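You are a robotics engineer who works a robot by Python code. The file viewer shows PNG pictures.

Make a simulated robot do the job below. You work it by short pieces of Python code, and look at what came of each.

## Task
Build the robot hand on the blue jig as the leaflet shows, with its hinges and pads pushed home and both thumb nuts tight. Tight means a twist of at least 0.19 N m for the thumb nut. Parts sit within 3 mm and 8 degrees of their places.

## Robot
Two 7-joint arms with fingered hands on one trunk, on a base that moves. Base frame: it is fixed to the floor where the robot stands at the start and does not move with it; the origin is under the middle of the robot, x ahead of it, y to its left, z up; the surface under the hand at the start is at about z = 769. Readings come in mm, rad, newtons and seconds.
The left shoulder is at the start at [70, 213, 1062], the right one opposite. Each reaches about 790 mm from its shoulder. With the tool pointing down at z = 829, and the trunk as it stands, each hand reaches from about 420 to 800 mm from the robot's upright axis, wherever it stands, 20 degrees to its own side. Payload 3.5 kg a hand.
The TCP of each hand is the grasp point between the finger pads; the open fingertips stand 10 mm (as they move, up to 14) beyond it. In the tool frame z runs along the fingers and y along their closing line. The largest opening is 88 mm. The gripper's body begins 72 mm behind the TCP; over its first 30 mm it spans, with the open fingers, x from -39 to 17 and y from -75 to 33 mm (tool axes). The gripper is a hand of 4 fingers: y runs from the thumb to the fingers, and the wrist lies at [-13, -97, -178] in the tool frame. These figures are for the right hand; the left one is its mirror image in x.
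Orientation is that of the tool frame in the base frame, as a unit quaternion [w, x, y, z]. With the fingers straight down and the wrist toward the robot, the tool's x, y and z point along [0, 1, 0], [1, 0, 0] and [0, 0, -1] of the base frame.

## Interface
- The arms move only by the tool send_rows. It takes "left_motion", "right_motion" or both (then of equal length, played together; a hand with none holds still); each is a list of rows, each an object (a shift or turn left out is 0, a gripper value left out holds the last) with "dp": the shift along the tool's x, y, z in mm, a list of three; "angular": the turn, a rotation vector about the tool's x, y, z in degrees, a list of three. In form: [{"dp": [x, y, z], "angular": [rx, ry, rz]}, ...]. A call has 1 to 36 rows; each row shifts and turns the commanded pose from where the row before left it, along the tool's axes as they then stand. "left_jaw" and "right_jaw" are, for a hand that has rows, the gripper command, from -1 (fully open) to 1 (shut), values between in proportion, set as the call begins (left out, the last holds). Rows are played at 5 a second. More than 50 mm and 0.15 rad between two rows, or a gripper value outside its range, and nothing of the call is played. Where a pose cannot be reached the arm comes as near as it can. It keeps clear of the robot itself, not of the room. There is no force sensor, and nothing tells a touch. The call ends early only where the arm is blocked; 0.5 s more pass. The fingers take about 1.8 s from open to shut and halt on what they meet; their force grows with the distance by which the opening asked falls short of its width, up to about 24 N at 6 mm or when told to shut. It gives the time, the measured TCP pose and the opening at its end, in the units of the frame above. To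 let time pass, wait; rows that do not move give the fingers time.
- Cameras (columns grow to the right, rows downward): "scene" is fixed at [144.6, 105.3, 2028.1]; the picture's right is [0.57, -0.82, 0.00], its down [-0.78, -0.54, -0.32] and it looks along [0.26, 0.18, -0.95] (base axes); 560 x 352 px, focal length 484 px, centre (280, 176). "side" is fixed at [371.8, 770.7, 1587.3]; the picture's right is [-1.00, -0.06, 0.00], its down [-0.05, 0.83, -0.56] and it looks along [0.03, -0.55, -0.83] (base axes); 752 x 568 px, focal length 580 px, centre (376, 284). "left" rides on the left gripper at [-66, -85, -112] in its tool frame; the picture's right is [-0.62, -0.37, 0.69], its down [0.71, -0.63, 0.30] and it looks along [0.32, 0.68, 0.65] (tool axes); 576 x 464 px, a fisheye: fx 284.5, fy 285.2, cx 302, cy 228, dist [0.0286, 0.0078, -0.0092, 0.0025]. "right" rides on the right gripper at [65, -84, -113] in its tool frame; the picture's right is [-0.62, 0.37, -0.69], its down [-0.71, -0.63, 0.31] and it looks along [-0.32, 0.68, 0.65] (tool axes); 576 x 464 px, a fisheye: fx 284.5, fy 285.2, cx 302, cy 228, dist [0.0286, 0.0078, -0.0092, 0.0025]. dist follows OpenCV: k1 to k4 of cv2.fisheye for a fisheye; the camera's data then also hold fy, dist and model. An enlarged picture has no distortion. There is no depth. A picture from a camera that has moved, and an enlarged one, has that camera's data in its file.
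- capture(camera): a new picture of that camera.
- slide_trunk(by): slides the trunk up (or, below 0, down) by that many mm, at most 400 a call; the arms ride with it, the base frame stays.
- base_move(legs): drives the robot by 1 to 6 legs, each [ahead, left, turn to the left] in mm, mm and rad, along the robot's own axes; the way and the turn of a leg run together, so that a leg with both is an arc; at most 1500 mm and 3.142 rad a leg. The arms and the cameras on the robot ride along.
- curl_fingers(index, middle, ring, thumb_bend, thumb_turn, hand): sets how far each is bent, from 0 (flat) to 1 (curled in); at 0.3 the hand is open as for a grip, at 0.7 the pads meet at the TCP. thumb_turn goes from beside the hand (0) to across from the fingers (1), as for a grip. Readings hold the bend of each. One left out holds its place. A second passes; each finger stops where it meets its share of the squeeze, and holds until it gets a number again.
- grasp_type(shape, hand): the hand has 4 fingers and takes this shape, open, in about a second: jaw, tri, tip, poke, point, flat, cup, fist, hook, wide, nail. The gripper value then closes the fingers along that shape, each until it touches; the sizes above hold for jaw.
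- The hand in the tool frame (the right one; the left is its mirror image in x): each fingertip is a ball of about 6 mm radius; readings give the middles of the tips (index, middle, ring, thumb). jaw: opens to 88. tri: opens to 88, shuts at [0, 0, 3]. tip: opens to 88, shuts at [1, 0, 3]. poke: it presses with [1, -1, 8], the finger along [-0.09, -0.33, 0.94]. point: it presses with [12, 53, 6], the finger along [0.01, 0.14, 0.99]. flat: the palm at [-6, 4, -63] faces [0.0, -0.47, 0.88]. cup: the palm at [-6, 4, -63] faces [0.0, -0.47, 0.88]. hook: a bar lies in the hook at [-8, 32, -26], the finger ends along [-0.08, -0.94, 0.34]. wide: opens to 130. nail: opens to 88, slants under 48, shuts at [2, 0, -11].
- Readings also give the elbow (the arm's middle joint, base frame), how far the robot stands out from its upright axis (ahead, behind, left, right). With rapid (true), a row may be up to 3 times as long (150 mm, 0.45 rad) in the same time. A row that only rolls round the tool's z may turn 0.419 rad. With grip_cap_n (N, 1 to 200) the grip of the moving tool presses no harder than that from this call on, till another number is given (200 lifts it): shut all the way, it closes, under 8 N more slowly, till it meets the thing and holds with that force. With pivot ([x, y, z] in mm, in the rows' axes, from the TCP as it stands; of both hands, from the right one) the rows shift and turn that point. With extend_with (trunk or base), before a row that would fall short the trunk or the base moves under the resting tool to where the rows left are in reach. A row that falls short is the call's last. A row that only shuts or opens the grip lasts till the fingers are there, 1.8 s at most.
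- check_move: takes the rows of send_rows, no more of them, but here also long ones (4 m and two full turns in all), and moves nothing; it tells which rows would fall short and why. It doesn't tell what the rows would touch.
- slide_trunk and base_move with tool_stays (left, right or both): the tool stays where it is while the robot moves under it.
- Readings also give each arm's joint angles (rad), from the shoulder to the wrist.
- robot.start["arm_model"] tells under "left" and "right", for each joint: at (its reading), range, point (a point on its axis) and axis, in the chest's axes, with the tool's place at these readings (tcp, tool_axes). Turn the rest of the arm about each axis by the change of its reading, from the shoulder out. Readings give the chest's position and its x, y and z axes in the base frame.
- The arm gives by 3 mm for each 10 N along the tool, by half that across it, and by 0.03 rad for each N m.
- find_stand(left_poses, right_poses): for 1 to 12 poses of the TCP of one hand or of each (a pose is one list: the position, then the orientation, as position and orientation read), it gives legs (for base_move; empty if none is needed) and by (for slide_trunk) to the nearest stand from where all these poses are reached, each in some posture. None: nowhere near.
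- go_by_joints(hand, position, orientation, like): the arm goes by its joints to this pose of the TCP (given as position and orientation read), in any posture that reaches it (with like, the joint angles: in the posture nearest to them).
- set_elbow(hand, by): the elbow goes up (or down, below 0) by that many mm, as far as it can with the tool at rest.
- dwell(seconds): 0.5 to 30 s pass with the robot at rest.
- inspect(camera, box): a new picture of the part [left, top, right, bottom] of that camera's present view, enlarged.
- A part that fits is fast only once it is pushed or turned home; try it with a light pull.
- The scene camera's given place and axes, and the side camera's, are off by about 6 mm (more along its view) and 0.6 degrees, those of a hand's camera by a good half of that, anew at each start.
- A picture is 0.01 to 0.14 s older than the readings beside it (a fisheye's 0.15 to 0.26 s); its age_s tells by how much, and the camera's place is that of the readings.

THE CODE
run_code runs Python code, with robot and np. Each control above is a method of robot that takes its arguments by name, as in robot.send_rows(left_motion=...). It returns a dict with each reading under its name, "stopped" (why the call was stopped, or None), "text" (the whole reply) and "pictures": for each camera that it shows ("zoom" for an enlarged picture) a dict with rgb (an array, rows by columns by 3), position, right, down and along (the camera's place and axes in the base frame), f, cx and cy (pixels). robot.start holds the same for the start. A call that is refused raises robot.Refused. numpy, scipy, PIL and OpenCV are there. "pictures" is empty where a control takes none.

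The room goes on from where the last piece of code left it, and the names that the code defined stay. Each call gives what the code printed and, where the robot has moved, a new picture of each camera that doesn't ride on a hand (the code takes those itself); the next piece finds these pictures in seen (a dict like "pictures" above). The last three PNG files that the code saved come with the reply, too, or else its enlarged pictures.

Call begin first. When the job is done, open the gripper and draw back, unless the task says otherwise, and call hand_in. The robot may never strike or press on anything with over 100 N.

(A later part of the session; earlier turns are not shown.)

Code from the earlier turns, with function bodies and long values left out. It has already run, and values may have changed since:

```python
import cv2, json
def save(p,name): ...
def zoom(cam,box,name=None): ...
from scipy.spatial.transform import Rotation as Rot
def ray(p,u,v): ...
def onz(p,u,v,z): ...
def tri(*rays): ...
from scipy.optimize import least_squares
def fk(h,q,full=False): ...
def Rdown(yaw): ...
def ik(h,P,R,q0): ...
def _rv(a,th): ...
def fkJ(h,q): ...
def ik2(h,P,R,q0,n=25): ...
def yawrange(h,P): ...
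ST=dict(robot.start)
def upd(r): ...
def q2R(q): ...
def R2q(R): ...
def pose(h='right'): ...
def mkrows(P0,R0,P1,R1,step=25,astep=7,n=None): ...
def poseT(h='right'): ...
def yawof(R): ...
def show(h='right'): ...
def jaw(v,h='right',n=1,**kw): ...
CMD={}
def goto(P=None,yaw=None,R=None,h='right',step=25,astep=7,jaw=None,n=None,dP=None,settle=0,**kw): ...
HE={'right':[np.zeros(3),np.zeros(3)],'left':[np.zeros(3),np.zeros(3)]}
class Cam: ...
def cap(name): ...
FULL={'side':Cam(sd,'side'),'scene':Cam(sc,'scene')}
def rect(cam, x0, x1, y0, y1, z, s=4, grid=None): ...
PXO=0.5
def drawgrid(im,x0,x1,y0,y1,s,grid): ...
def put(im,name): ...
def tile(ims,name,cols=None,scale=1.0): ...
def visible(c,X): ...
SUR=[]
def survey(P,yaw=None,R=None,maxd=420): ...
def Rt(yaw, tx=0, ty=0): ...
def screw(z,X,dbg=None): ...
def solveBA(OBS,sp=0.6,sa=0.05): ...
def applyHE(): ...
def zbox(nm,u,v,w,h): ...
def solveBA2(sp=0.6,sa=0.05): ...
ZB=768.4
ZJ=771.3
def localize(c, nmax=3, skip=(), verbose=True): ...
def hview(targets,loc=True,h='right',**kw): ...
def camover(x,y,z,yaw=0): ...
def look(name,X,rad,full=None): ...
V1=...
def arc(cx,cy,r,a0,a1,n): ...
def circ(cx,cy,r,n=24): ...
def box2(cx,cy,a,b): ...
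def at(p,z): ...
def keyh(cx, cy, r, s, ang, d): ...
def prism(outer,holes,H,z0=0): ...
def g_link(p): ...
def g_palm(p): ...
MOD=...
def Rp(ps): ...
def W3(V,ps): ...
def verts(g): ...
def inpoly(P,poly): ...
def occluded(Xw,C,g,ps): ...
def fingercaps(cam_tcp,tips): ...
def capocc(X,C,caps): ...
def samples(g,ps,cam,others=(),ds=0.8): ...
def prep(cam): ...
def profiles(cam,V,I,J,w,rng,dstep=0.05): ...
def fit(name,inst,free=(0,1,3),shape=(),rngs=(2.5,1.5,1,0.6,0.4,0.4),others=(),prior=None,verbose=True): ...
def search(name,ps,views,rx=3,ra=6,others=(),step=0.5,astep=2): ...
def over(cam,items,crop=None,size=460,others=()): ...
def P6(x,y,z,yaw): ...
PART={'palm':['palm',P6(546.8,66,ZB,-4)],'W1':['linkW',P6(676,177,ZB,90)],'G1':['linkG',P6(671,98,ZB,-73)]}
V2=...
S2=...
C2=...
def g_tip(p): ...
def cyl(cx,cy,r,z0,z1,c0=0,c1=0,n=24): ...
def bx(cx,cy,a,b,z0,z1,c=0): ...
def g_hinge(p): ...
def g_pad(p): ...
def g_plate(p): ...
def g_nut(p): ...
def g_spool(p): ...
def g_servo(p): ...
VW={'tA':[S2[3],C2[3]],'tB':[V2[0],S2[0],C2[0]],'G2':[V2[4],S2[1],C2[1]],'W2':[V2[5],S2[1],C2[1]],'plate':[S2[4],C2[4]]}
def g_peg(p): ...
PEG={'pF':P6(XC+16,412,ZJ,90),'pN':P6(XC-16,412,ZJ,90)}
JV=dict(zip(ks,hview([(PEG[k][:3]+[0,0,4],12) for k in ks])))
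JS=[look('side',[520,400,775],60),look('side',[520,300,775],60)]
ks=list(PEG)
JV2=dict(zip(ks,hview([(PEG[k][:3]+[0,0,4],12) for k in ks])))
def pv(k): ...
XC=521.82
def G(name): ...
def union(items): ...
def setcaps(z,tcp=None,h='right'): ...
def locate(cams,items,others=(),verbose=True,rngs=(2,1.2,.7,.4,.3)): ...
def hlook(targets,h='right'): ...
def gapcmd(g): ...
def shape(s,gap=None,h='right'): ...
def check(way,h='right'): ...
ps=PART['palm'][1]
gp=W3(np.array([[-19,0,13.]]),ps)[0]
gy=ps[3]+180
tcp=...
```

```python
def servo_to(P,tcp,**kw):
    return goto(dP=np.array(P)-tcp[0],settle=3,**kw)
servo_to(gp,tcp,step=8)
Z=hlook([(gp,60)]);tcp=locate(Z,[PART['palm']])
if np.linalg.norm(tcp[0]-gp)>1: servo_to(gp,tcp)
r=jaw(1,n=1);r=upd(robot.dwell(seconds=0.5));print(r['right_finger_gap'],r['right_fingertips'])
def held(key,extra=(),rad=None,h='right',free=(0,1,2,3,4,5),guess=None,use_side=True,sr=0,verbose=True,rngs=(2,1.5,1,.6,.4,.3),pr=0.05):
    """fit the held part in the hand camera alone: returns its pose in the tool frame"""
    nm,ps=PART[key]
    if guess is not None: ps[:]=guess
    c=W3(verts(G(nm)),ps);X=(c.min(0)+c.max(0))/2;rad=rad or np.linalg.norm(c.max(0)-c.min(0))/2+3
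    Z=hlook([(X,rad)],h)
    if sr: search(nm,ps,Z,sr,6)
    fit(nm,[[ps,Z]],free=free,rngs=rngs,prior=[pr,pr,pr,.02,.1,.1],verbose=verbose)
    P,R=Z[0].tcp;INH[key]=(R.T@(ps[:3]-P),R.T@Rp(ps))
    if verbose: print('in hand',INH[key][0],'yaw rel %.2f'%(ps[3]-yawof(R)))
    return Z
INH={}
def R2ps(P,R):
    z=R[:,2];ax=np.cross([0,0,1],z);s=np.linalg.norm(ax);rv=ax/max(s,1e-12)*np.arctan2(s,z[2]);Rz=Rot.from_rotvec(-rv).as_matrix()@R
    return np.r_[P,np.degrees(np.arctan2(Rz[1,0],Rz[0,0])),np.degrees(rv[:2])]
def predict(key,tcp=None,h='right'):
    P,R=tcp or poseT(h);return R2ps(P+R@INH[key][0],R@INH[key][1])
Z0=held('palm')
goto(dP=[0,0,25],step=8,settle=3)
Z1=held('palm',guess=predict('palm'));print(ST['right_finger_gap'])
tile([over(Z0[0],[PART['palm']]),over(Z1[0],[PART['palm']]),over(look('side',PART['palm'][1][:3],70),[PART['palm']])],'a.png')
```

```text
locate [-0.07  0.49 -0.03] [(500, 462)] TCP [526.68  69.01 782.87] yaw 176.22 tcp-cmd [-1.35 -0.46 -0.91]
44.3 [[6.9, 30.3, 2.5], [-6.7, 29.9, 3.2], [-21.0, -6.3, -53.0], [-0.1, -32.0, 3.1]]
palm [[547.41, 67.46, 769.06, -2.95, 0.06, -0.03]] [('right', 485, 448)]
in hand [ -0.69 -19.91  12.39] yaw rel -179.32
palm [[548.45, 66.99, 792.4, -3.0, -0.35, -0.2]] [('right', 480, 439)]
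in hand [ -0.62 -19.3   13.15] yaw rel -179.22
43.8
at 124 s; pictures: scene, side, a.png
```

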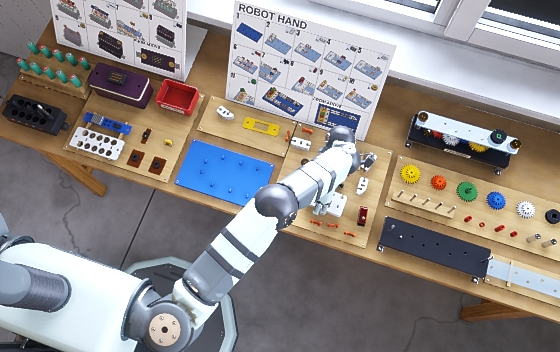

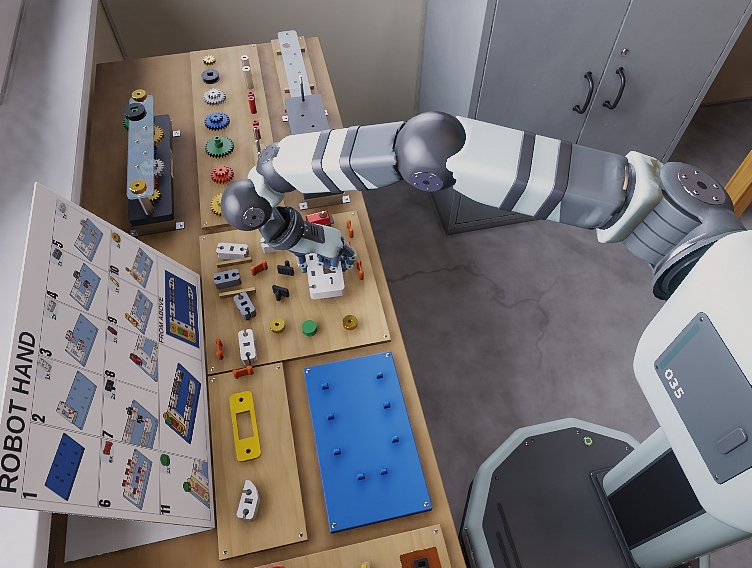

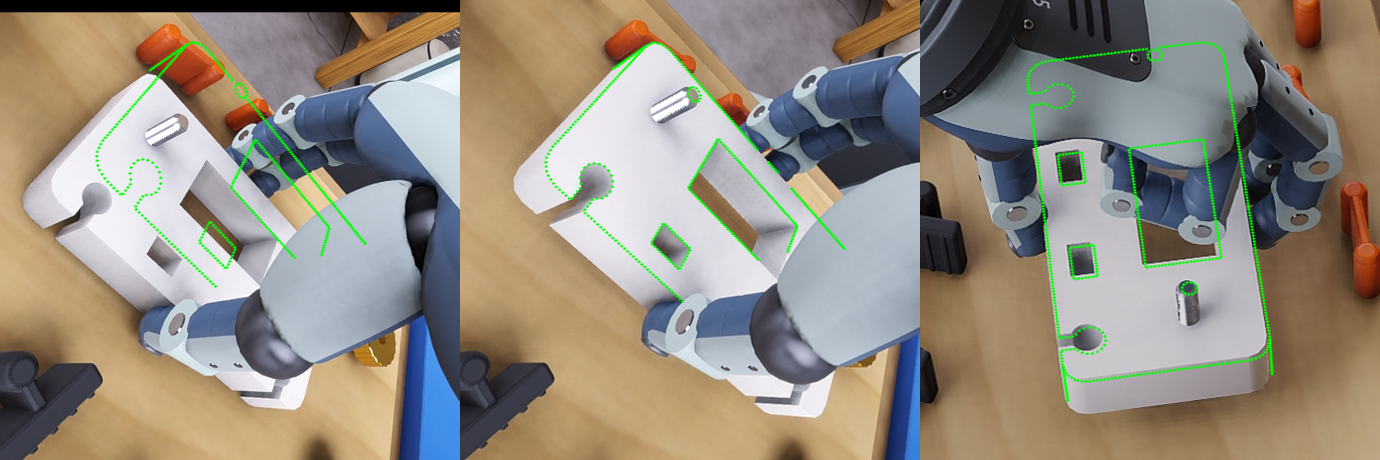

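```python
def fingercaps(cam_tcp,tips):
    P,R=cam_tcp;caps=[];tips=np.array(tips);A=lambda *a:np.array(a,float)
    for i in range(3):
        x=tips[i,0];kn=A([3,-9,-22][i],18,-78)
        if tips[i,2]>-25:
            m=A(x,max(tips[i,1]*.6+20,26),-42);caps+=[(tips[i],tips[i]+[0,6,-16],7.3),(tips[i]+[0,6,-16],m,9),(m,kn,10)]
        else: caps+=[(tips[i],A(x,4,-27),8),(A(x,4,-27),A(x,26,-32),9),(A(x,26,-32),kn,10)]
    t=tips[3];caps+=[(t,t+[0,-6,-15],8),(t+[0,-6,-15],A(0,t[1]*.4-24,-42),11),(A(0,t[1]*.4-24,-42),A(0,-40,-75),18),(A(-10,0,-92),A(-13,-97,-178),33)]
    return [(R@a+P,R@b+P,r) for a,b,r in caps]
def cen(it):
    c=W3(verts(G(it[0])),it[1]);return (c.min(0)+c.max(0))/2,np.linalg.norm(c.max(0)-c.min(0))/2+3
def measure(key,refs,side=True,free=(0,1,2,3,4,5),sr=0,h='right',pic='a.png',occ=(),guess=None,tiltw=.1,rngs=(1.5,1,.6,.4,.3)):
    nm,ps=PART[key];ps[:]=predict(key,h=h) if guess is None else guess
    X,rad=cen(PART[key]);c=cap(h);Z=[setcaps(look(h,X,rad,c))]
    for it in refs:
        x,r=cen(it);u=Z[0].proj(x)
        if not(30<u[0]<546 and 30<u[1]<546) and visible(c,x) and not any(20<z.proj(x).min() and z.proj(x).max()<556 for z in Z): Z.append(setcaps(look(h,x,r+5,c)))
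    if sr: search(nm,ps,Z[:1],sr,6)
    fit(nm,[[ps,Z[:1]]],free=free,rngs=rngs,prior=[.2,.2,.2,.05,tiltw,tiltw],verbose=False)
    C0=Z[0].C.copy();tcp=locate(Z,refs,[PART[key]]+list(occ));ps[:3]+=Z[0].C-C0
    vs=Z[:1]
    if side: vs=vs+[setcaps(look('side',X,rad),tcp,h)]
    fit(nm,[[ps,vs]],free=free,rngs=(1,.6,.4,.3),prior=[.1,.1,.1,.05,tiltw,tiltw],others=[(G(n),p) for n,p in occ])
    P,R=tcp;INH[key]=(R.T@(ps[:3]-P),R.T@Rp(ps))
    if pic: tile([over(v,[PART[key]]+[(a,b,(255,0,255)) for a,b in refs],crop=(X,rad*1.15),size=520) for v in vs],pic)
    return ps
def correct(key,tgt,h='right',tilt=True,gain=1,**kw):
    ps=PART[key][1].copy();tgt=np.array(tgt,float)
    if not tilt: tgt[4:]=ps[4:]
    dR=Rp(tgt)@Rp(ps).T;P,R=CMD[h];off=R@INH[key][0]
    kw.setdefault('settle',3)
    return goto(P+off+(tgt[:3]-ps[:3])*gain-dR@off,R=dR@R,h=h,**kw)
def carry(key,tgt,zs=850,h='right',via=None):
    R=Rp(tgt)@INH[key][1].T;P=tgt[:3]-R@INH[key][0]
    goto([None,None,zs],h=h,step=15)
    if via is not None: goto(via[0],via[1],h=h)
    goto([P[0],P[1],zs],R=R,h=h);goto(P,h=h,step=15,settle=3)
TGT={'palm':P6(XC,411.15,ZJ,-90)}
def up(t,d): t=t.copy();t[2]+=d;return t
carry('palm',up(TGT['palm'],18))
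refs=[('peg',PEG[k]) for k in('N0','F0','N1')]
measure('palm',refs)
```

```text
note: off by [ 0.24 -0.8  -3.3 ] 0.2 deg
locate [ 0.74  1.32 -1.77] [(62, 60), (118, 112), (123, 119)] TCP [521.25 432.54 799.83] yaw 89.39 tcp-cmd [-0.09  2.16 -2.74]
palm [[520.7, 410.36, 788.22, -90.53, -0.05, -0.24]] [('right', 457, 270), ('side', 393, 369)]
at 131 s; pictures: scene, side, a.png
```

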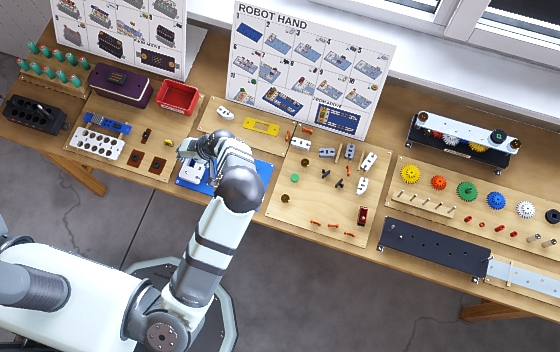

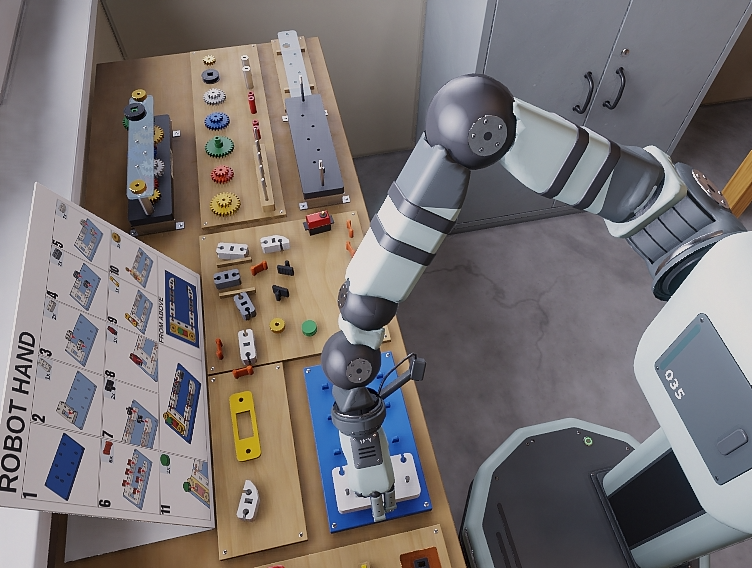

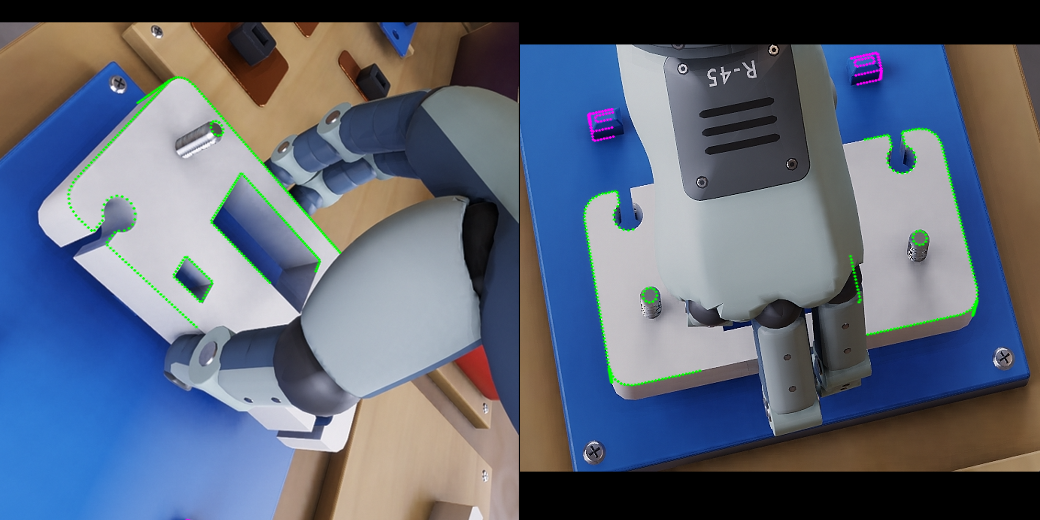

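```python
def match(g,ps,cam,others,rng):
    I,J,w=samples(g,ps,cam,others)
    if len(I)==0: return None
    V=W3(verts(g),ps);p,nrm,sc,s,Gr=profiles(cam,V,I,J,w,rng)
    pk=np.zeros_like(Gr);pk[:,1:-1]=Gr[:,1:-1]*((Gr[:,1:-1]>=Gr[:,:-2])&(Gr[:,1:-1]>Gr[:,2:]))
    j=(pk*np.exp(-0.5*(s/rng)**2*1.5)).argmax(1);st=pk[np.arange(len(j)),j];ok=st>0.5
    q=p+nrm*(s[j]*sc)[:,None];wt=np.minimum(st/3,1)**.5*np.minimum(sc/5,1)**.5
    V0=verts(g);X=V0[I]*(1-w[:,None])+V0[J]*w[:,None]
    return dict(X=X[ok],q=q[ok],n=nrm[ok],sc=sc[ok],wt=wt[ok],N=len(I),cam=cam)
def jfit(item,hv,fv,refs,free=(0,1,2,3,4,5),rngs=(1.2,.8,.5,.4,.3),occ=(),tiltw=.1,verbose=True):
    nm,ps=item;g=G(nm);gu=union(refs) if refs else None;free=list(free);nf=len(free);p0=ps.copy();tot=np.zeros(3)
    oth=[(G(n),p) for n,p in list(occ)+list(refs)]
    for rng in rngs:
        M=[]
        for cam in hv+fv:
            m=match(g,ps,cam,oth,rng)
            if m: m.update(mov=True,hand=cam in hv);M.append(m)
            if gu and cam in hv:
                m=match(gu,np.zeros(6),cam,[(g,ps)]+[(G(n),p) for n,p in occ],rng)
                if m: m.update(mov=False,hand=True);M.append(m)
        def f(x,raw=False):
            a=ps.copy();a[free]+=x[:nf];d=x[nf:];res=[]
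            for m in M:
                X=W3(m['X'],a) if m['mov'] else m['X']
                if m['hand']: X=X-d
                res.append(((m['cam'].proj(X)-m['q'])*m['n']).sum(1)/m['sc']*(1 if raw else m['wt']))
            if raw: return res
            return np.concatenate(res+[(a-p0-np.r_[tot+d,0,0,0])*[.05,.05,.05,.03,tiltw,tiltw],(tot+d)*0.15])
        s=least_squares(f,np.zeros(nf+3),loss='cauchy',f_scale=max(0.08,rng/5),max_nfev=15)
        res=f(s.x,True);ps[free]+=s.x[:nf];d=s.x[nf:];tot+=d
        for c in hv: c.C=c.C+d;c.tcp=(c.tcp[0]+d,c.tcp[1]);c.caps=[(a+d,b+d,r) for a,b,r in c.caps]
    if verbose: print(nm,ps.round(2),'cam shift',tot,[(m['cam'].name[0]+('' if m['mov'] else '-ref'),m['N'],int((np.abs(r)<0.15).sum())) for m,r in zip(M,res)])
def measure(key,refs,side=True,free=(0,1,2,3,4,5),sr=0,h='right',pic='a.png',occ=(),guess=None,tiltw=.1,rngs=(1.5,1,.6,.4,.3),scene=False,rad=None,verbose=True):
    nm,ps=PART[key];ps[:]=predict(key,h=h) if guess is None else guess
    X,r0=cen(PART[key]);rad=rad or r0;c=cap(h);Z=[setcaps(look(h,X,rad,c),h=h)]
    for it in refs:
        x,r=cen(it)
        if visible(c,x) and not any(30<z.proj(x).min() and z.proj(x).max()<546 for z in Z): Z.append(setcaps(look(h,x,r+5,c),h=h))
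    fv=[look(n,X,rad) for n,u in(('side',side),('scene',scene)) if u]
    if sr: search(nm,ps,Z[:1],sr,6)
    fit(nm,[[ps,Z[:1]]],free=free,rngs=rngs,prior=[.2,.2,.2,.05,tiltw,tiltw],verbose=False,others=[(G(n),p) for n,p in list(occ)+list(refs)])
    C0=Z[0].C.copy();tcp=Z[0].tcp
    if refs: tcp=locate(Z,refs,[PART[key]]+list(occ),verbose=False);ps[:3]+=Z[0].C-C0
    for v in fv: setcaps(v,tcp,h)
    jfit(PART[key],Z,fv,refs,free,occ=occ,tiltw=tiltw,verbose=verbose)
    P,R=Z[0].tcp;INH[key]=(R.T@(ps[:3]-P),R.T@Rp(ps))
    if verbose: print('   in hand',INH[key][0],'tcp-cmd',P-CMD[h][0],'gap',ST[h+'_finger_gap'])
    global LAST;LAST=(Z,fv)
    if pic: tile([over(v,[PART[key]]+[(a,b,(255,0,255)) for a,b in refs],crop=(X,rad*1.15),size=480) for v in Z[:1]+fv],pic)
    return ps
measure('palm',refs,pic=None)
correct('palm',up(TGT['palm'],14));measure('palm',refs,pic=None)
correct('palm',up(TGT['palm'],13));measure('palm',refs)
```

```text
palm [520.71 410.51 788.56 -90.53   0.09  -0.23] cam shift [-0.47 -0.09  0.6 ] [('r', 455, 433), ('r-ref', 136, 117), ('r-ref', 118, 91), ('s', 391, 364)]
   in hand [ -0.07 -21.98  11.79] tcp-cmd [-0.58  2.08 -2.15] gap 43.8
palm [521.71 411.43 785.41 -90.04  -0.07  -0.12] cam shift [-0.43 -0.12  0.63] [('r', 449, 425), ('r-ref', 151, 97), ('r-ref', 118, 87), ('s', 386, 367)]
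   in hand [ -0.94 -19.75  12.04] tcp-cmd [-1.57  0.15 -1.84] gap 43.8
palm [522.   410.68 784.44 -90.04  -0.12  -0.1 ] cam shift [-0.2  -0.08  0.35] [('r', 456, 432), ('r-ref', 104, 92), ('r-ref', 118, 91), ('r-ref', 123, 103), ('s', 395, 367)]
   in hand [  0.22 -20.35  13.65] tcp-cmd [-0.24  0.3  -0.12] gap 43.8
at 133 s; pictures: scene, side, a.png
```

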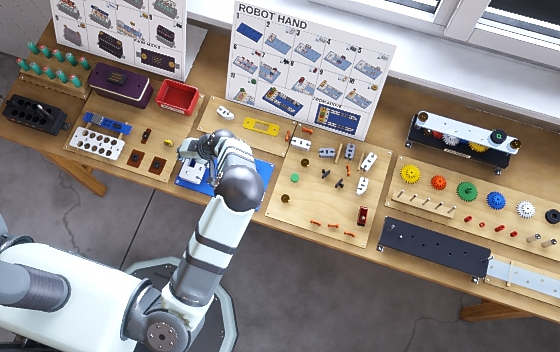

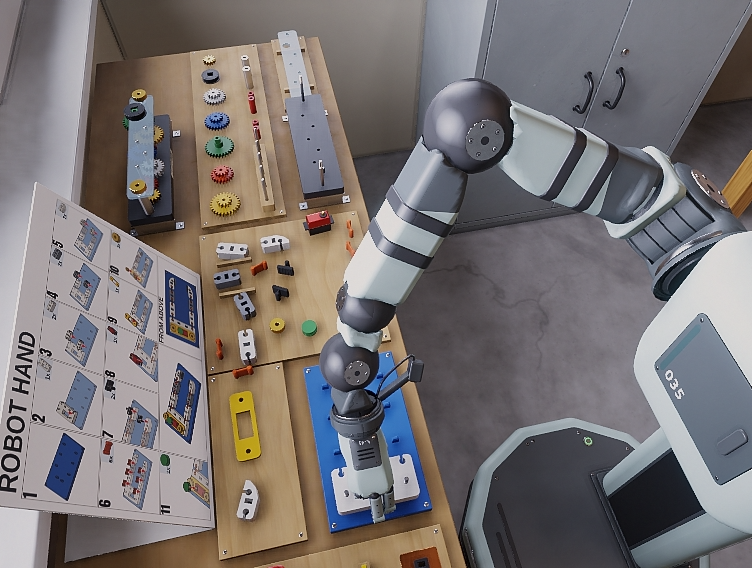

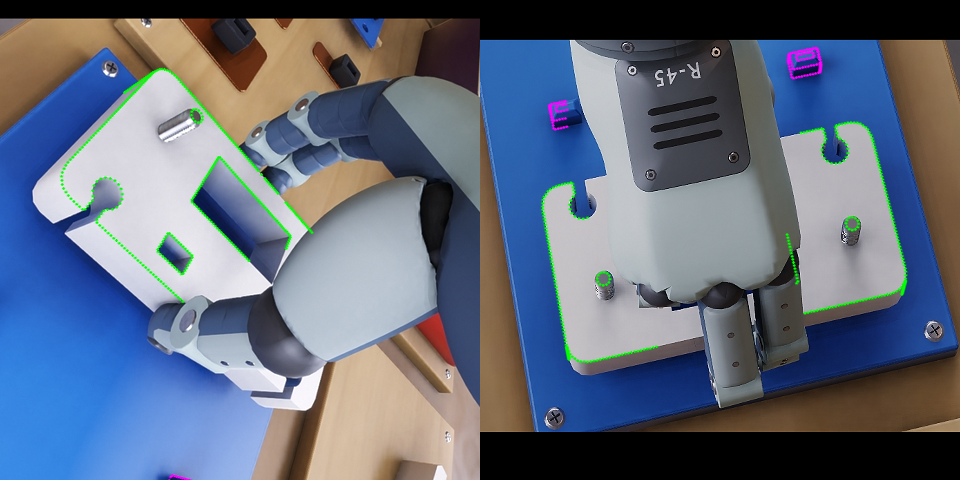

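```python
a=np.array([c.tcp[1].T@(c.C0-c.tcp[0]) for c in SUR]);print(a.mean(0),a.std(0))
Rs=Rot.from_matrix(np.array([c.tcp[1].T@c.R0 for c in SUR]));RC0=Rs.mean().as_matrix();print(np.degrees((Rs*Rs.mean().inv()).as_rotvec()).std(0))
TC0={'right':(a.mean(0),RC0)}
_oldinit=Cam.__init__
def _init(s,p,name):
    _oldinit(s,p,name)
    if name in TC0:
        R=s.R0@TC0[name][1].T;s.tcp=(s.C0-R@TC0[name][0],R)
Cam.__init__=_init
def setcaps(z,tcp=None,h='right'):
    z.caps=fingercaps(tcp or (z.tcp if hasattr(z,'tcp') else poseT(h)),ST[h+'_fingertips']);return z
CAMT=TC0['right'][0]+RC0@HE['right'][0];print(CAMT)
measure('palm',refs,pic=None,guess=PART['palm'][1].copy())
correct('palm',up(TGT['palm'],7),step=2);measure('palm',refs,pic=None)
```

```text
[  65.17  -83.7  -113.  ] [0.72 0.9  1.03]
[0.09 0.08 0.08]
[  68.75  -84.5  -115.83]
palm [522.   410.68 784.44 -90.03  -0.12  -0.11] cam shift [-0.19 -0.07  0.36] [('r', 455, 431), ('r-ref', 97, 80), ('r-ref', 118, 95), ('r-ref', 123, 92), ('s', 387, 365)]
   in hand [ -0.55 -20.24  12.67] tcp-cmd [-1.    0.17 -1.08] gap 43.8
palm [522.04 411.19 777.97 -90.06   0.39   0.12] cam shift [-0.18 -0.1   0.46] [('r', 456, 432), ('r-ref', 119, 100), ('r-ref', 118, 102), ('r-ref', 121, 104), ('s', 394, 370)]
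   in hand [ -0.52 -20.18  12.71] tcp-cmd [-0.73  0.08 -1.24] gap 43.8
at 134 s; pictures: scene, side, 363_zoom.png, 364_zoom.png, 365_zoom.png
```

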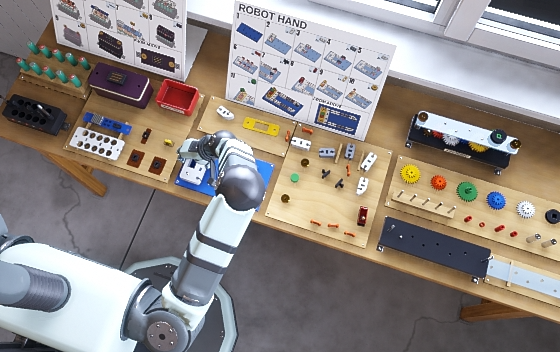

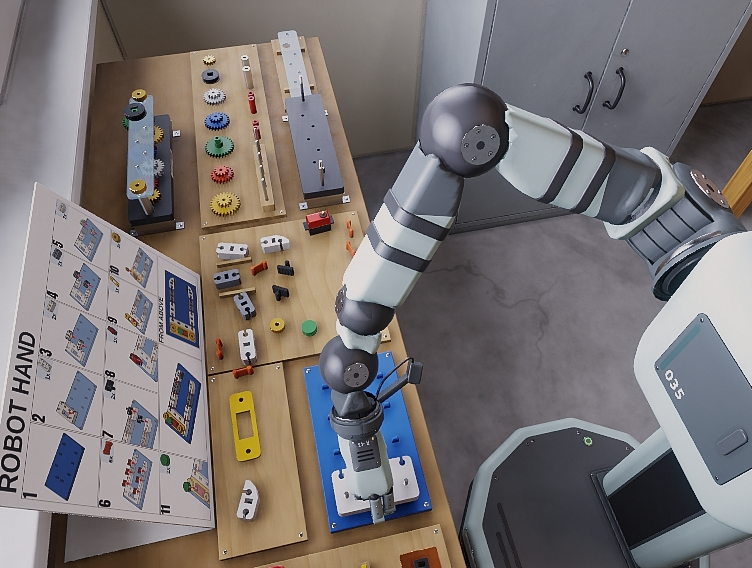

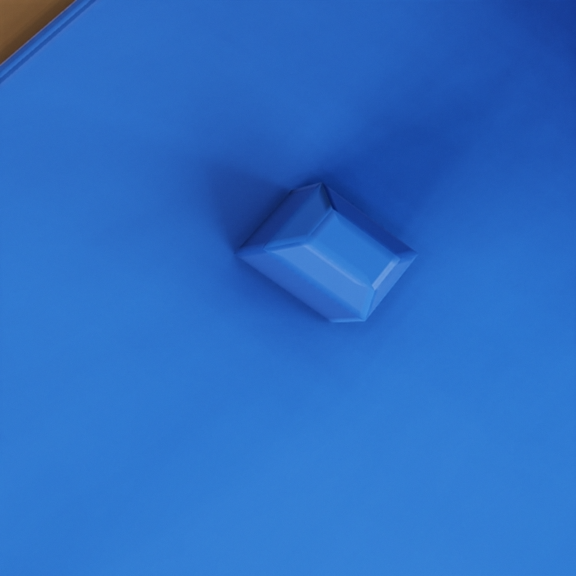

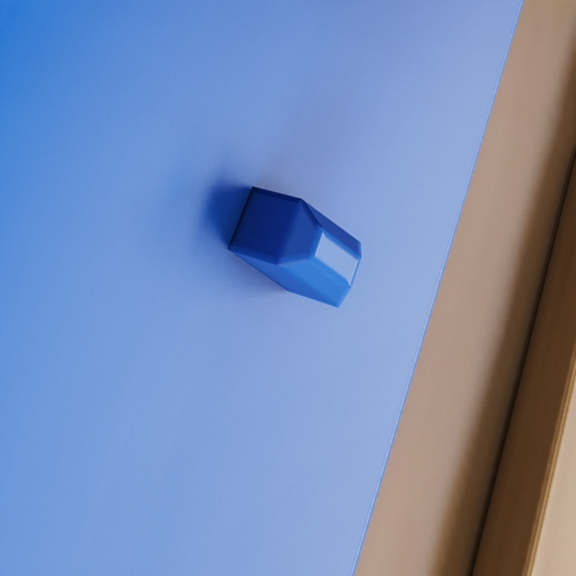

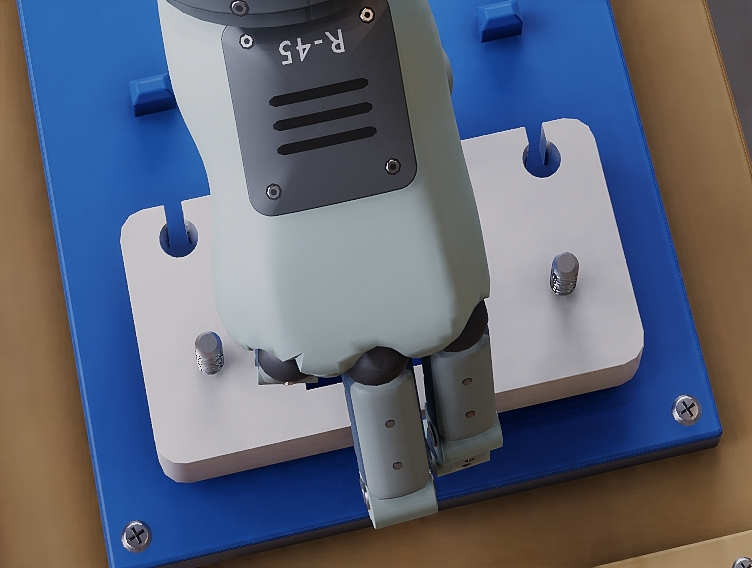

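```python
goto(dP=[0,0,-7.5],step=2.5,settle=3);measure('palm',refs,pic=None)
jaw(gapcmd(68));goto(dP=[0,0,30],step=10);goto([None,None,860])
goto([560,300,860],30,settle=2)
def verify(key,views=None,free=(0,1,2,3,4,5),guess=None,sr=0,occ=()):
    nm,ps=PART[key]
    if guess is not None: ps[:]=guess
    X,r=cen(PART[key]);vs=views or [setcaps(look(n,X,r)) for n in('side','scene')]
    if sr: search(nm,ps,vs,sr,6)
    fit(nm,[[ps,vs]],free=free,rngs=(1.5,1,.6,.4),prior=[.05,.05,.05,.03,.1,.1],others=[(G(n),p) for n,p in occ]);return vs
vs=verify('palm');tile([over(v,[PART['palm']],size=400) for v in vs],'a.png')
```

```text
palm [521.57 410.97 771.65 -90.09   0.04   0.08] cam shift [-0.17 -0.1   0.41] [('r', 456, 437), ('r-ref', 122, 98), ('r-ref', 118, 102), ('r-ref', 121, 99), ('s', 395, 363)]
   in hand [ -0.48 -20.23  12.46] tcp-cmd [-1.13 -0.07 -0.34] gap 43.8
palm [[521.64, 411.07, 771.96, -89.96, 0.35, -0.05]] [('side', 782, 761), ('scene', 782, 543)]
at 141 s; pictures: scene, side, a.png
```

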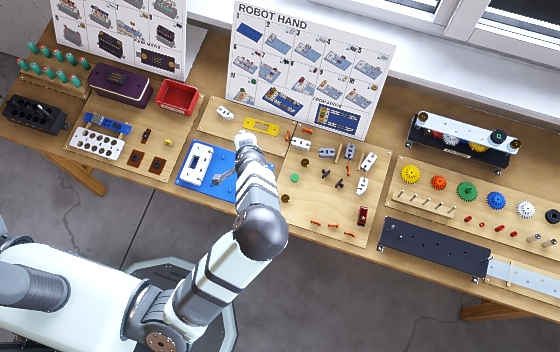

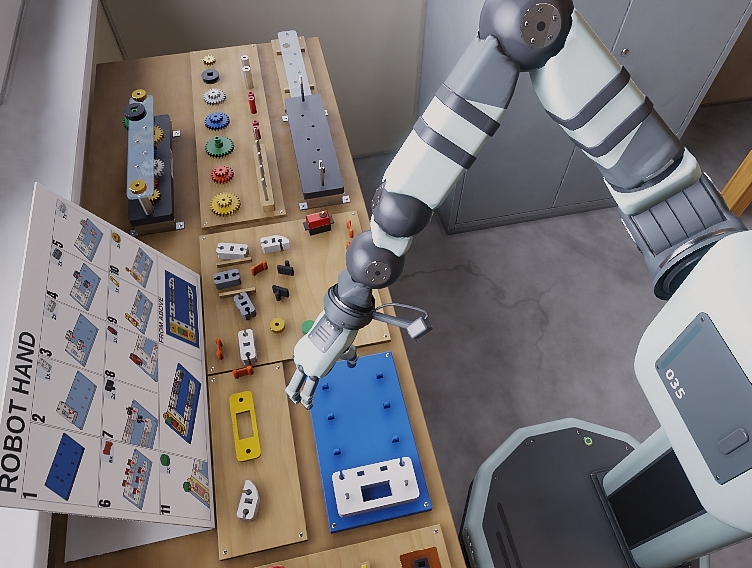

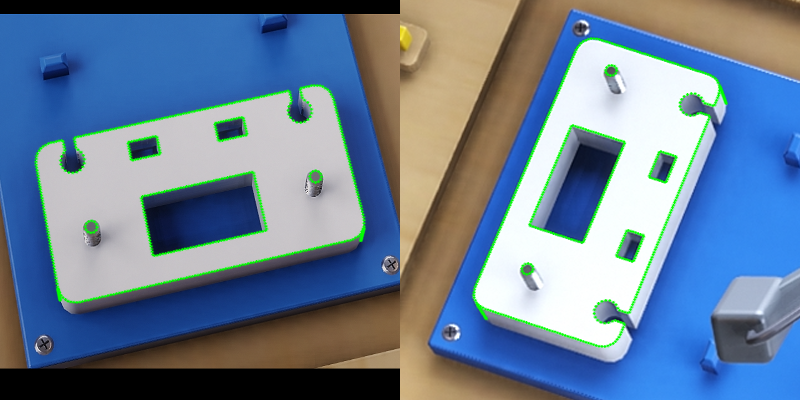

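```python
ZJ=771.5;PART['palm'][1][:]=P6(521.7,411.05,ZJ,-90)
def approach(key,gl,gy,sh='tri',gap=33,zs=850,R=None,clear=12,extra=()):
    nm,ps=PART[key];gp=W3(np.array([gl],float),ps)[0];R=Rdown(gy) if R is None else R
    top=W3(verts(G(nm)),ps)[:,2].max();zh=max(top+9+clear*0.5,gp[2]+10)
    if not check([([*CMD['right'][0][:2],zs],CMD['right'][1]),([gp[0],gp[1],zs],R),(gp,R)]): raise RuntimeError('reach')
    if CMD['right'][0][2]<zs: goto([None,None,zs],step=15)
    if ST['right_shape']!=sh: shape(sh)
    goto([gp[0],gp[1],zs],R=R,jaw=gapcmd(gap));goto([gp[0],gp[1],zh+3],step=15,settle=3)
    X,r=cen(PART[key]);Z=hlook([(X,r+4)]);tcp=locate(Z,[PART[key]]+list(extra),rngs=(3,2,1.2,.7,.4,.3))
    servo_to([gp[0],gp[1],zh],tcp)
    Z=hlook([(X,r+4)]);tcp=locate(Z,[PART[key]]+list(extra))
    return gp,tcp,Z
def descend(key,gp,tcp,tol=0.7,extra=()):
    X,r=cen(PART[key])
    for i in range(3):
        servo_to(gp,tcp,step=6);Z=hlook([(X,r+4)]);tcp=locate(Z,[PART[key]]+list(extra))
        if np.linalg.norm(tcp[0]-gp)<tol:break
    return tcp,Z
def grip(key,tcp,force=200,lift=25,free=(0,1,2,3,4,5),sr=0):
    nm,ps=PART[key];INH[key]=(tcp[1].T@(ps[:3]-tcp[0]),tcp[1].T@Rp(ps))
    jaw(1,grip_cap_n=force);r=upd(robot.dwell(seconds=0.5));print('gap',r['right_finger_gap'],r['right_fingertips'])
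    goto(dP=[0,0,lift],step=8,settle=3)
    c=cap('right');return held(key,guess=predict(key,c.tcp),free=free,sr=sr)
def seat(key,tgt,refs,hs=(13,6),press=0.6,tol=0.45,**kw):
    ps=measure(key,refs,pic=None,**kw)
    for i in range(4):
        correct(key,up(tgt,hs[0]));ps=measure(key,refs,pic=None,**kw)
        if np.linalg.norm(ps[:2]-tgt[:2])<tol and abs(ps[3]-tgt[3])<0.7:break
    for hgt in hs[1:]:
        correct(key,up(tgt,hgt),step=2);ps=measure(key,refs,pic=None,**kw)
        if abs(ps[2]-tgt[2]-hgt)>1.3 or np.abs(ps[4:]).max()>2.5: print('not following');measure(key,refs,**kw);return False
    goto(dP=[0,0,tgt[2]-ps[2]-press],step=2.5,settle=3);ps=measure(key,refs,**kw)
    return abs(ps[2]-tgt[2])<0.8
def release(gap=33,z=850):
    jaw(gapcmd(gap));upd(robot.dwell(seconds=0.5));goto(dP=[0,0,24],step=8);goto([None,None,z])
def pegs(*ks): return [('peg',PEG[k]) for k in ks]
def tgtpeg(k,yaw): return P6(PEG[k][0],PEG[k][1],ZJ,yaw)
gp,tcp,Z=approach('W1',[0,0,13],PART['W1'][1][3]-90)
tcp,Z=descend('W1',gp,tcp)
Z1=grip('W1',tcp)
TGT['W1']=tgtpeg('F0',90)
carry('W1',up(TGT['W1'],18))
measure('W1',[PART['palm']])
tile([over(Z[0],[]+[('peg',P6(*gp,0))],crop=(gp,35),size=400)],'b.png')
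```

```text
every row is in reach
locate [ 0.64  0.35 -0.16] [(203, 201)] TCP [670.15 176.93 803.81] yaw 0.86 tcp-cmd [-1.28 -0.07 -0.59]
locate [ 0.49  0.37 -0.93] [(195, 194)] TCP [672.29 176.82 801.14] yaw 0.84 tcp-cmd [-0.42 -0.25 -0.85]
locate [0.43 0.01 1.05] [(190, 190)] TCP [671.32 176.42 781.17] yaw 0.95 tcp-cmd [-0.53 -0.83 -1.08]
gap 15.5 [[7.9, 14.3, 3.8], [-6.6, 13.8, 2.3], [-20.7, -6.2, -51.3], [1.1, -13.8, 2.6]]
linkW [[671.3, 176.42, 793.62, 89.51, -0.08, 1.69]] [('right', 184, 184)]
in hand [ 0.83 -0.02 12.38] yaw rel 88.58
note: off by [-3.32  0.08 -1.5 ] 0.2 deg
linkW [561.7  369.66 788.43  90.68   0.2    0.08] cam shift [-0.01 -0.01  0.02] [('r', 184, 183), ('r-ref', 54, 25), ('r', 184, 128), ('r-ref', 732, 637), ('s', 177, 90)]
   in hand [ 0.66 -0.53 11.89] tcp-cmd [-1.63 -0.27 -1.54] gap 15.5
at 155 s; pictures: scene, side, a.png, b.png
```

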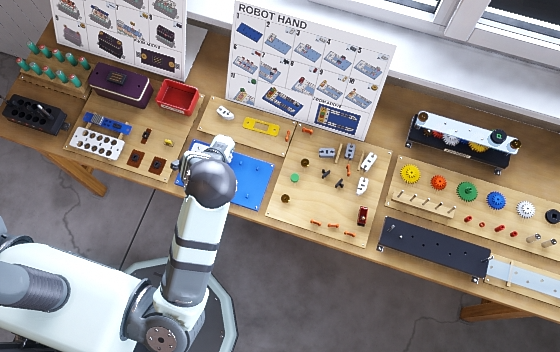

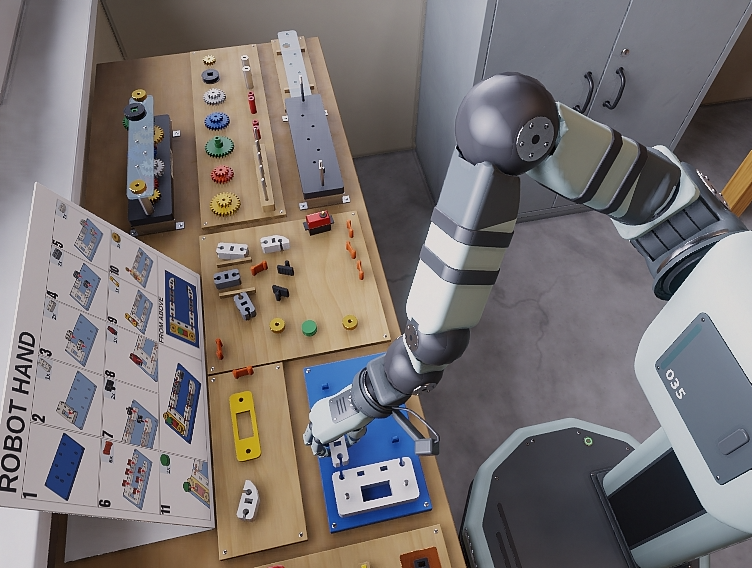

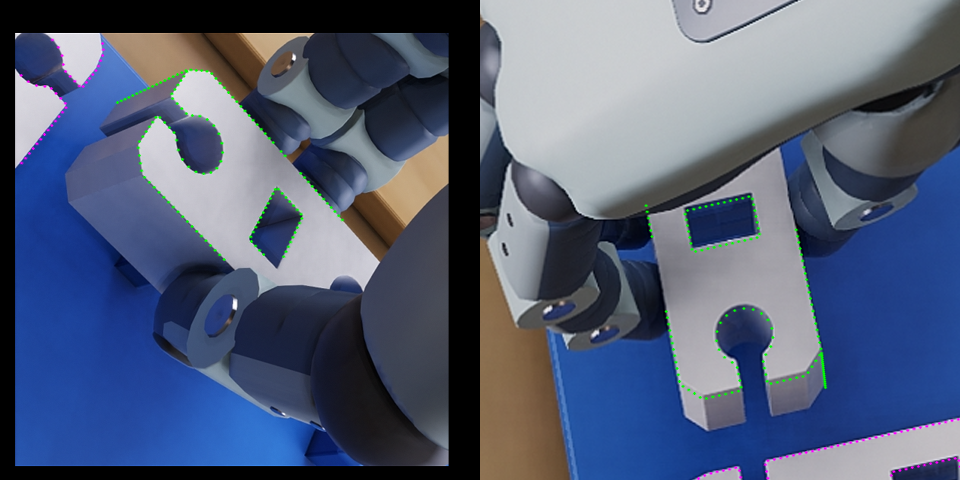

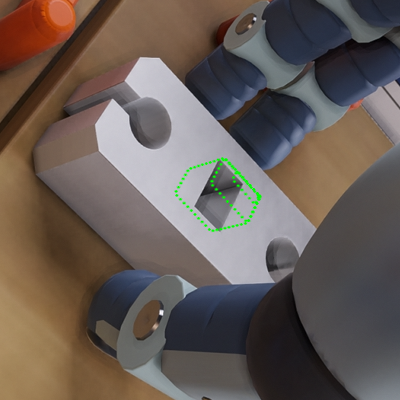

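```python
print([z.C0 for z in LAST[0]],[z.f for z in LAST[0]])
ps=measure('W1',[PART['palm']],pic=None);print([z.C0 for z in LAST[0]])
upd(robot.dwell(seconds=1))
ps=measure('W1',[PART['palm']]);print([z.C0 for z in LAST[0]])
```

```text
[array([472.99, 432.46, 911.2 ]), array([472.99, 432.46, 911.2 ])] [1341.5, 202.6]
linkW [561.72 369.65 788.44  90.7    0.23   0.03] cam shift [-0. -0. -0.] [('r', 183, 182), ('r-ref', 54, 25), ('r', 183, 129), ('r-ref', 732, 638), ('s', 177, 85)]
   in hand [ 0.66 -0.51 11.87] tcp-cmd [-1.63 -0.27 -1.55] gap 15.5
[array([472.99, 432.46, 911.2 ]), array([472.99, 432.46, 911.2 ])]
linkW [561.97 369.46 788.49  90.73   0.21  -0.07] cam shift [-0.   -0.01  0.03] [('r', 180, 180), ('r-ref', 53, 24), ('r', 180, 126), ('r-ref', 732, 618), ('s', 176, 89)]
   in hand [ 0.48 -0.25 12.15] tcp-cmd [-1.66 -0.3  -1.23] gap 15.4
[array([473.21, 432.5 , 911.4 ]), array([473.21, 432.5 , 911.4 ])]
at 156 s; pictures: scene, side, a.png
```

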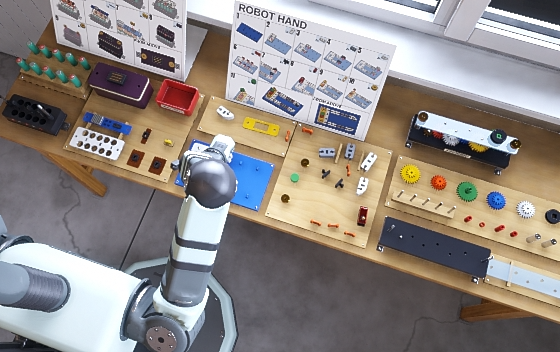

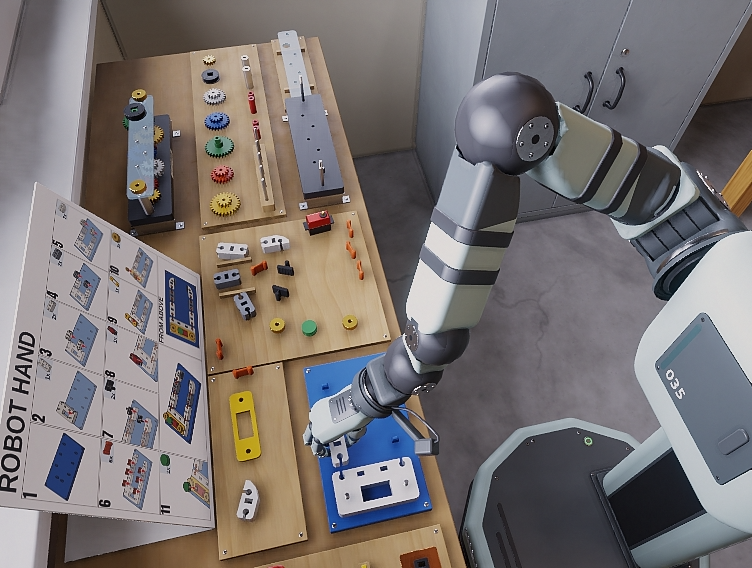

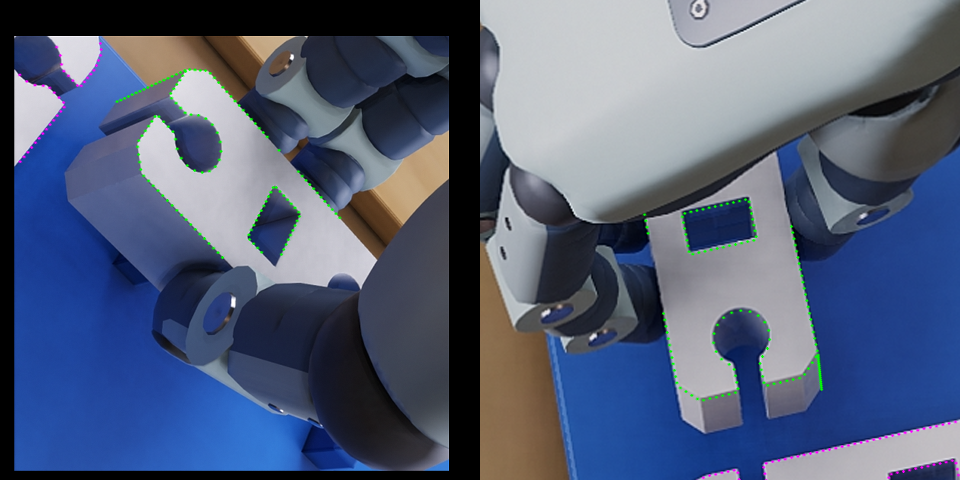

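```python
def reg(hi,lo):
    k=hi.f/lo.f;H,W=hi.rgb.shape[:2]
    U,Vv=np.meshgrid(np.arange(W)+PXO,np.arange(H)+PXO)
    w=cv2.remap(lo.rgb,((U-hi.cx)/k+lo.cx-PXO).astype(np.float32),((Vv-hi.cy)/k+lo.cy-PXO).astype(np.float32),cv2.INTER_CUBIC)
    a=cv2.GaussianBlur(cv2.cvtColor(hi.rgb,cv2.COLOR_RGB2GRAY).astype(np.float32),(0,0),k*0.7);b=cv2.GaussianBlur(cv2.cvtColor(w,cv2.COLOR_RGB2GRAY).astype(np.float32),(0,0),k*0.3)
    cc,M=cv2.findTransformECC(a,b,np.eye(2,3,dtype=np.float32),cv2.MOTION_AFFINE)
    c=np.array([W/2,H/2,1]);return k,(M@c-c[:2])/k,M[:,:2].ravel().round(4).tolist(),cc
c=cap('right');u,v=c.proj(cen(PART['W1'])[0])
hi=zbox('right',u,v,96,96)
for w in(140,200,300): print(w,reg(hi,zbox('right',u,v,w,w)))
u,v=FULL['side'].proj(cen(PART['W1'])[0]);hi=zbox('side',u,v,125,94)
for w in(200,400): print(w,reg(hi,zbox('side',u,v,w,w*.755)))
u,v=FULL['scene'].proj(np.array([600,50,780.]));hi=zbox('scene',u,v,93,58)
for w in(200,): print(w,reg(hi,zbox('scene',u,v,w,w*.63)))
put(over(LAST[0][1],[PART['palm'],PART['W1']],size=700),'a.png')
```

```text
140 (1.4938053097345132, array([-0.25, -0.28]), [0.9997000098228455, -0.00039999998989515007, 0.000699999975040555, 0.9987000226974487], 0.9968114904883588)
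200 (2.2649717514124292, array([-0.07, -0.1 ]), [1.001099944114685, -0.000699999975040555, 0.00139999995008111, 0.9995999932289124], 0.9905923691006252)
300 (3.9604840701407755, array([0.07, 0.05]), [1.0025999546051025, -0.0010000000474974513, 0.0017000000225380063, 1.0003000497817993], 0.9835126673907544)
200 (1.5999816505344282, array([ 0.01, -0.26]), [1.000100016593933, 9.999999747378752e-05, -9.999999747378752e-05, 0.9990000128746033], 0.9976787393777291)
400 (3.200110101844206, array([-0.04, -0.13]), [1.0002000331878662, -0.0, -9.999999747378752e-05, 0.9988999962806702], 0.9905026101589771)
200 (2.1553778962173364, array([0.06, 0.06]), [0.9995999932289124, 0.0008999999845400453, 0.0003000000142492354, 1.0018999576568604], 0.9864613936581264)
at 156 s; pictures: a.png
```

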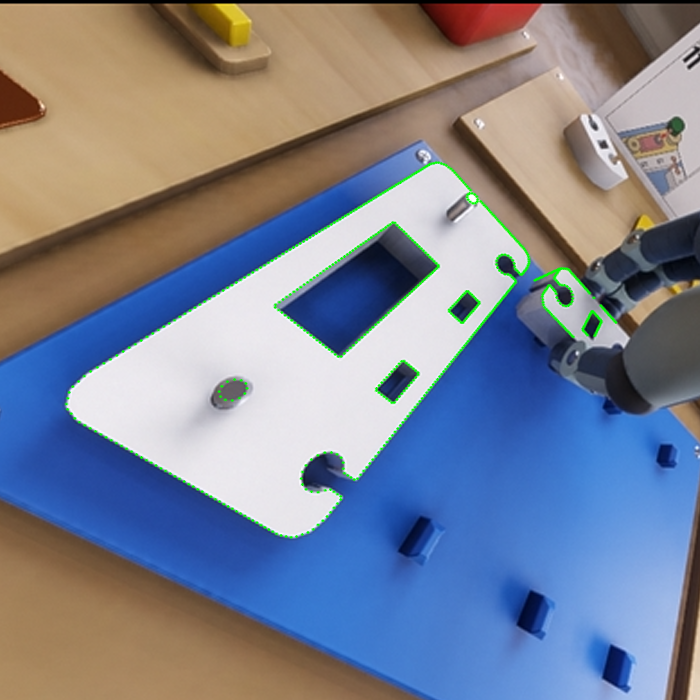

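```python
def jfit(item,hv,fv,refs,free=(0,1,2,3,4,5),rngs=(1.5,1.2,.8,.5,.4,.3),occ=(),tiltw=.1,verbose=True):
    nm,ps=item;g=G(nm);gu=union(refs) if refs else None;free=list(free);nf=len(free);p0=ps.copy();tot=np.zeros(3);totr=np.zeros(3);piv=cen(item)[0]
    oth=[(G(n),p) for n,p in list(occ)+list(refs)]
    for rng in rngs:
        M=[]
        for cam in hv+fv:
            if cam is hv[0] or cam in fv:
                m=match(g,ps,cam,oth,rng)
                if m: m.update(mov=True,hand=cam in hv);M.append(m)
            if gu and cam in hv:
                m=match(gu,np.zeros(6),cam,[(g,ps)]+[(G(n),p) for n,p in occ],rng)
                if m: m.update(mov=False,hand=True);M.append(m)
        def f(x,raw=False):
            a=ps.copy();a[free]+=x[:nf];d=x[nf:nf+3];Rr=Rot.from_rotvec(np.radians(x[nf+3:])).as_matrix();res=[]
            for m in M:
                X=W3(m['X'],a) if m['mov'] else m['X']
                if m['hand']: X=(X-d-piv)@Rr+piv
                res.append(((m['cam'].proj(X)-m['q'])*m['n']).sum(1)/m['sc']*(1 if raw else m['wt']*np.minimum(m['sc']/4,1)))
            if raw: return res
            return np.concatenate(res+[(a-p0-np.r_[tot+d,0,0,0])*[.05,.05,.05,.03,tiltw,tiltw],(tot+d)*0.15,(totr+x[nf+3:])*0.8])
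        s=least_squares(f,np.zeros(nf+6),loss='cauchy',f_scale=max(0.1,rng/3),max_nfev=15)
        res=f(s.x,True);ps[free]+=s.x[:nf];d=s.x[nf:nf+3];tot+=d;totr+=s.x[nf+3:];Rr=Rot.from_rotvec(np.radians(s.x[nf+3:])).as_matrix();T=lambda X:Rr@(X-piv)+piv+d
        for c in hv: c.C=T(c.C);c.R=Rr@c.R;c.tcp=(T(c.tcp[0]),Rr@c.tcp[1]);c.caps=[(T(a),T(b),r) for a,b,r in c.caps]
    if verbose: print(nm,ps.round(2),'cam',tot,totr,' '.join('%s%d/%d'%(m['cam'].name[:2]+('' if m['mov'] else '*'),int((np.abs(r)<0.15).sum()),m['N']) for m,r in zip(M,res)))
def measure(key,refs,side=True,free=(0,1,2,3,4,5),sr=0,h='right',pic='a.png',occ=(),guess=None,tiltw=.1,rngs=(1.5,1,.6,.4,.3),scene=False,rad=None,verbose=True,spots=None):
    nm,ps=PART[key];c=cap(h);ps[:]=predict(key,c.tcp) if guess is None else guess
    X,r0=cen(PART[key]);rad=rad or r0;Z=[setcaps(look(h,X,rad,c),h=h)]
    if spots is None:
        spots=[]
        for it in refs:
            V=W3(verts(G(it[0])),it[1]);d=np.linalg.norm((V-X)[:,:2],axis=1);spots.append(V[d<d.min()+22].mean(0))
    for x in spots:
        if visible(c,x) and not any(100<z.proj(x).min() and z.proj(x).max()<476 for z in Z): Z.append(setcaps(look(h,x,26,c),h=h))
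    fv=[look(n,X,rad) for n,u in(('side',side),('scene',scene)) if u]
    if sr: search(nm,ps,Z[:1],sr,6)
    fit(nm,[[ps,Z[:1]]],free=free,rngs=rngs,prior=[.2,.2,.2,.05,tiltw,tiltw],verbose=False,others=[(G(n),p) for n,p in list(occ)+list(refs)])
    C0=Z[0].C.copy();tcp=Z[0].tcp
    if refs: tcp=locate(Z,refs,[PART[key]]+list(occ),verbose=False);ps[:3]+=Z[0].C-C0
    for v in fv: setcaps(v,tcp,h)
    jfit(PART[key],Z,fv,refs,free,occ=occ,tiltw=tiltw,verbose=verbose)
    P,R=Z[0].tcp;INH[key]=(R.T@(ps[:3]-P),R.T@Rp(ps))
    if verbose: print('   in hand',INH[key][0],'tcp-cmd',P-CMD[h][0],'gap',ST[h+'_finger_gap'])
    global LAST;LAST=(Z,fv)
    if pic: tile([over(v,[PART[key]]+[(a,b,(255,0,255)) for a,b in refs],crop=(X,rad*1.15),size=420) for v in Z[:1]+fv],pic)
    return ps
ps=measure('W1',[PART['palm']]+pegs('N0'))
```

```text
linkW [562.01 369.19 788.51  90.79   0.39  -0.2 ] cam [-0.05 -0.09  0.  ] [-0.   -0.04 -0.08] ri178/178 ri*59/59 ri*165/173 ri*164/188 si159/176
   in hand [ 0.38 -0.07 12.33] tcp-cmd [-1.81 -0.47 -1.03] gap 15.4
at 156 s; pictures: a.png
```

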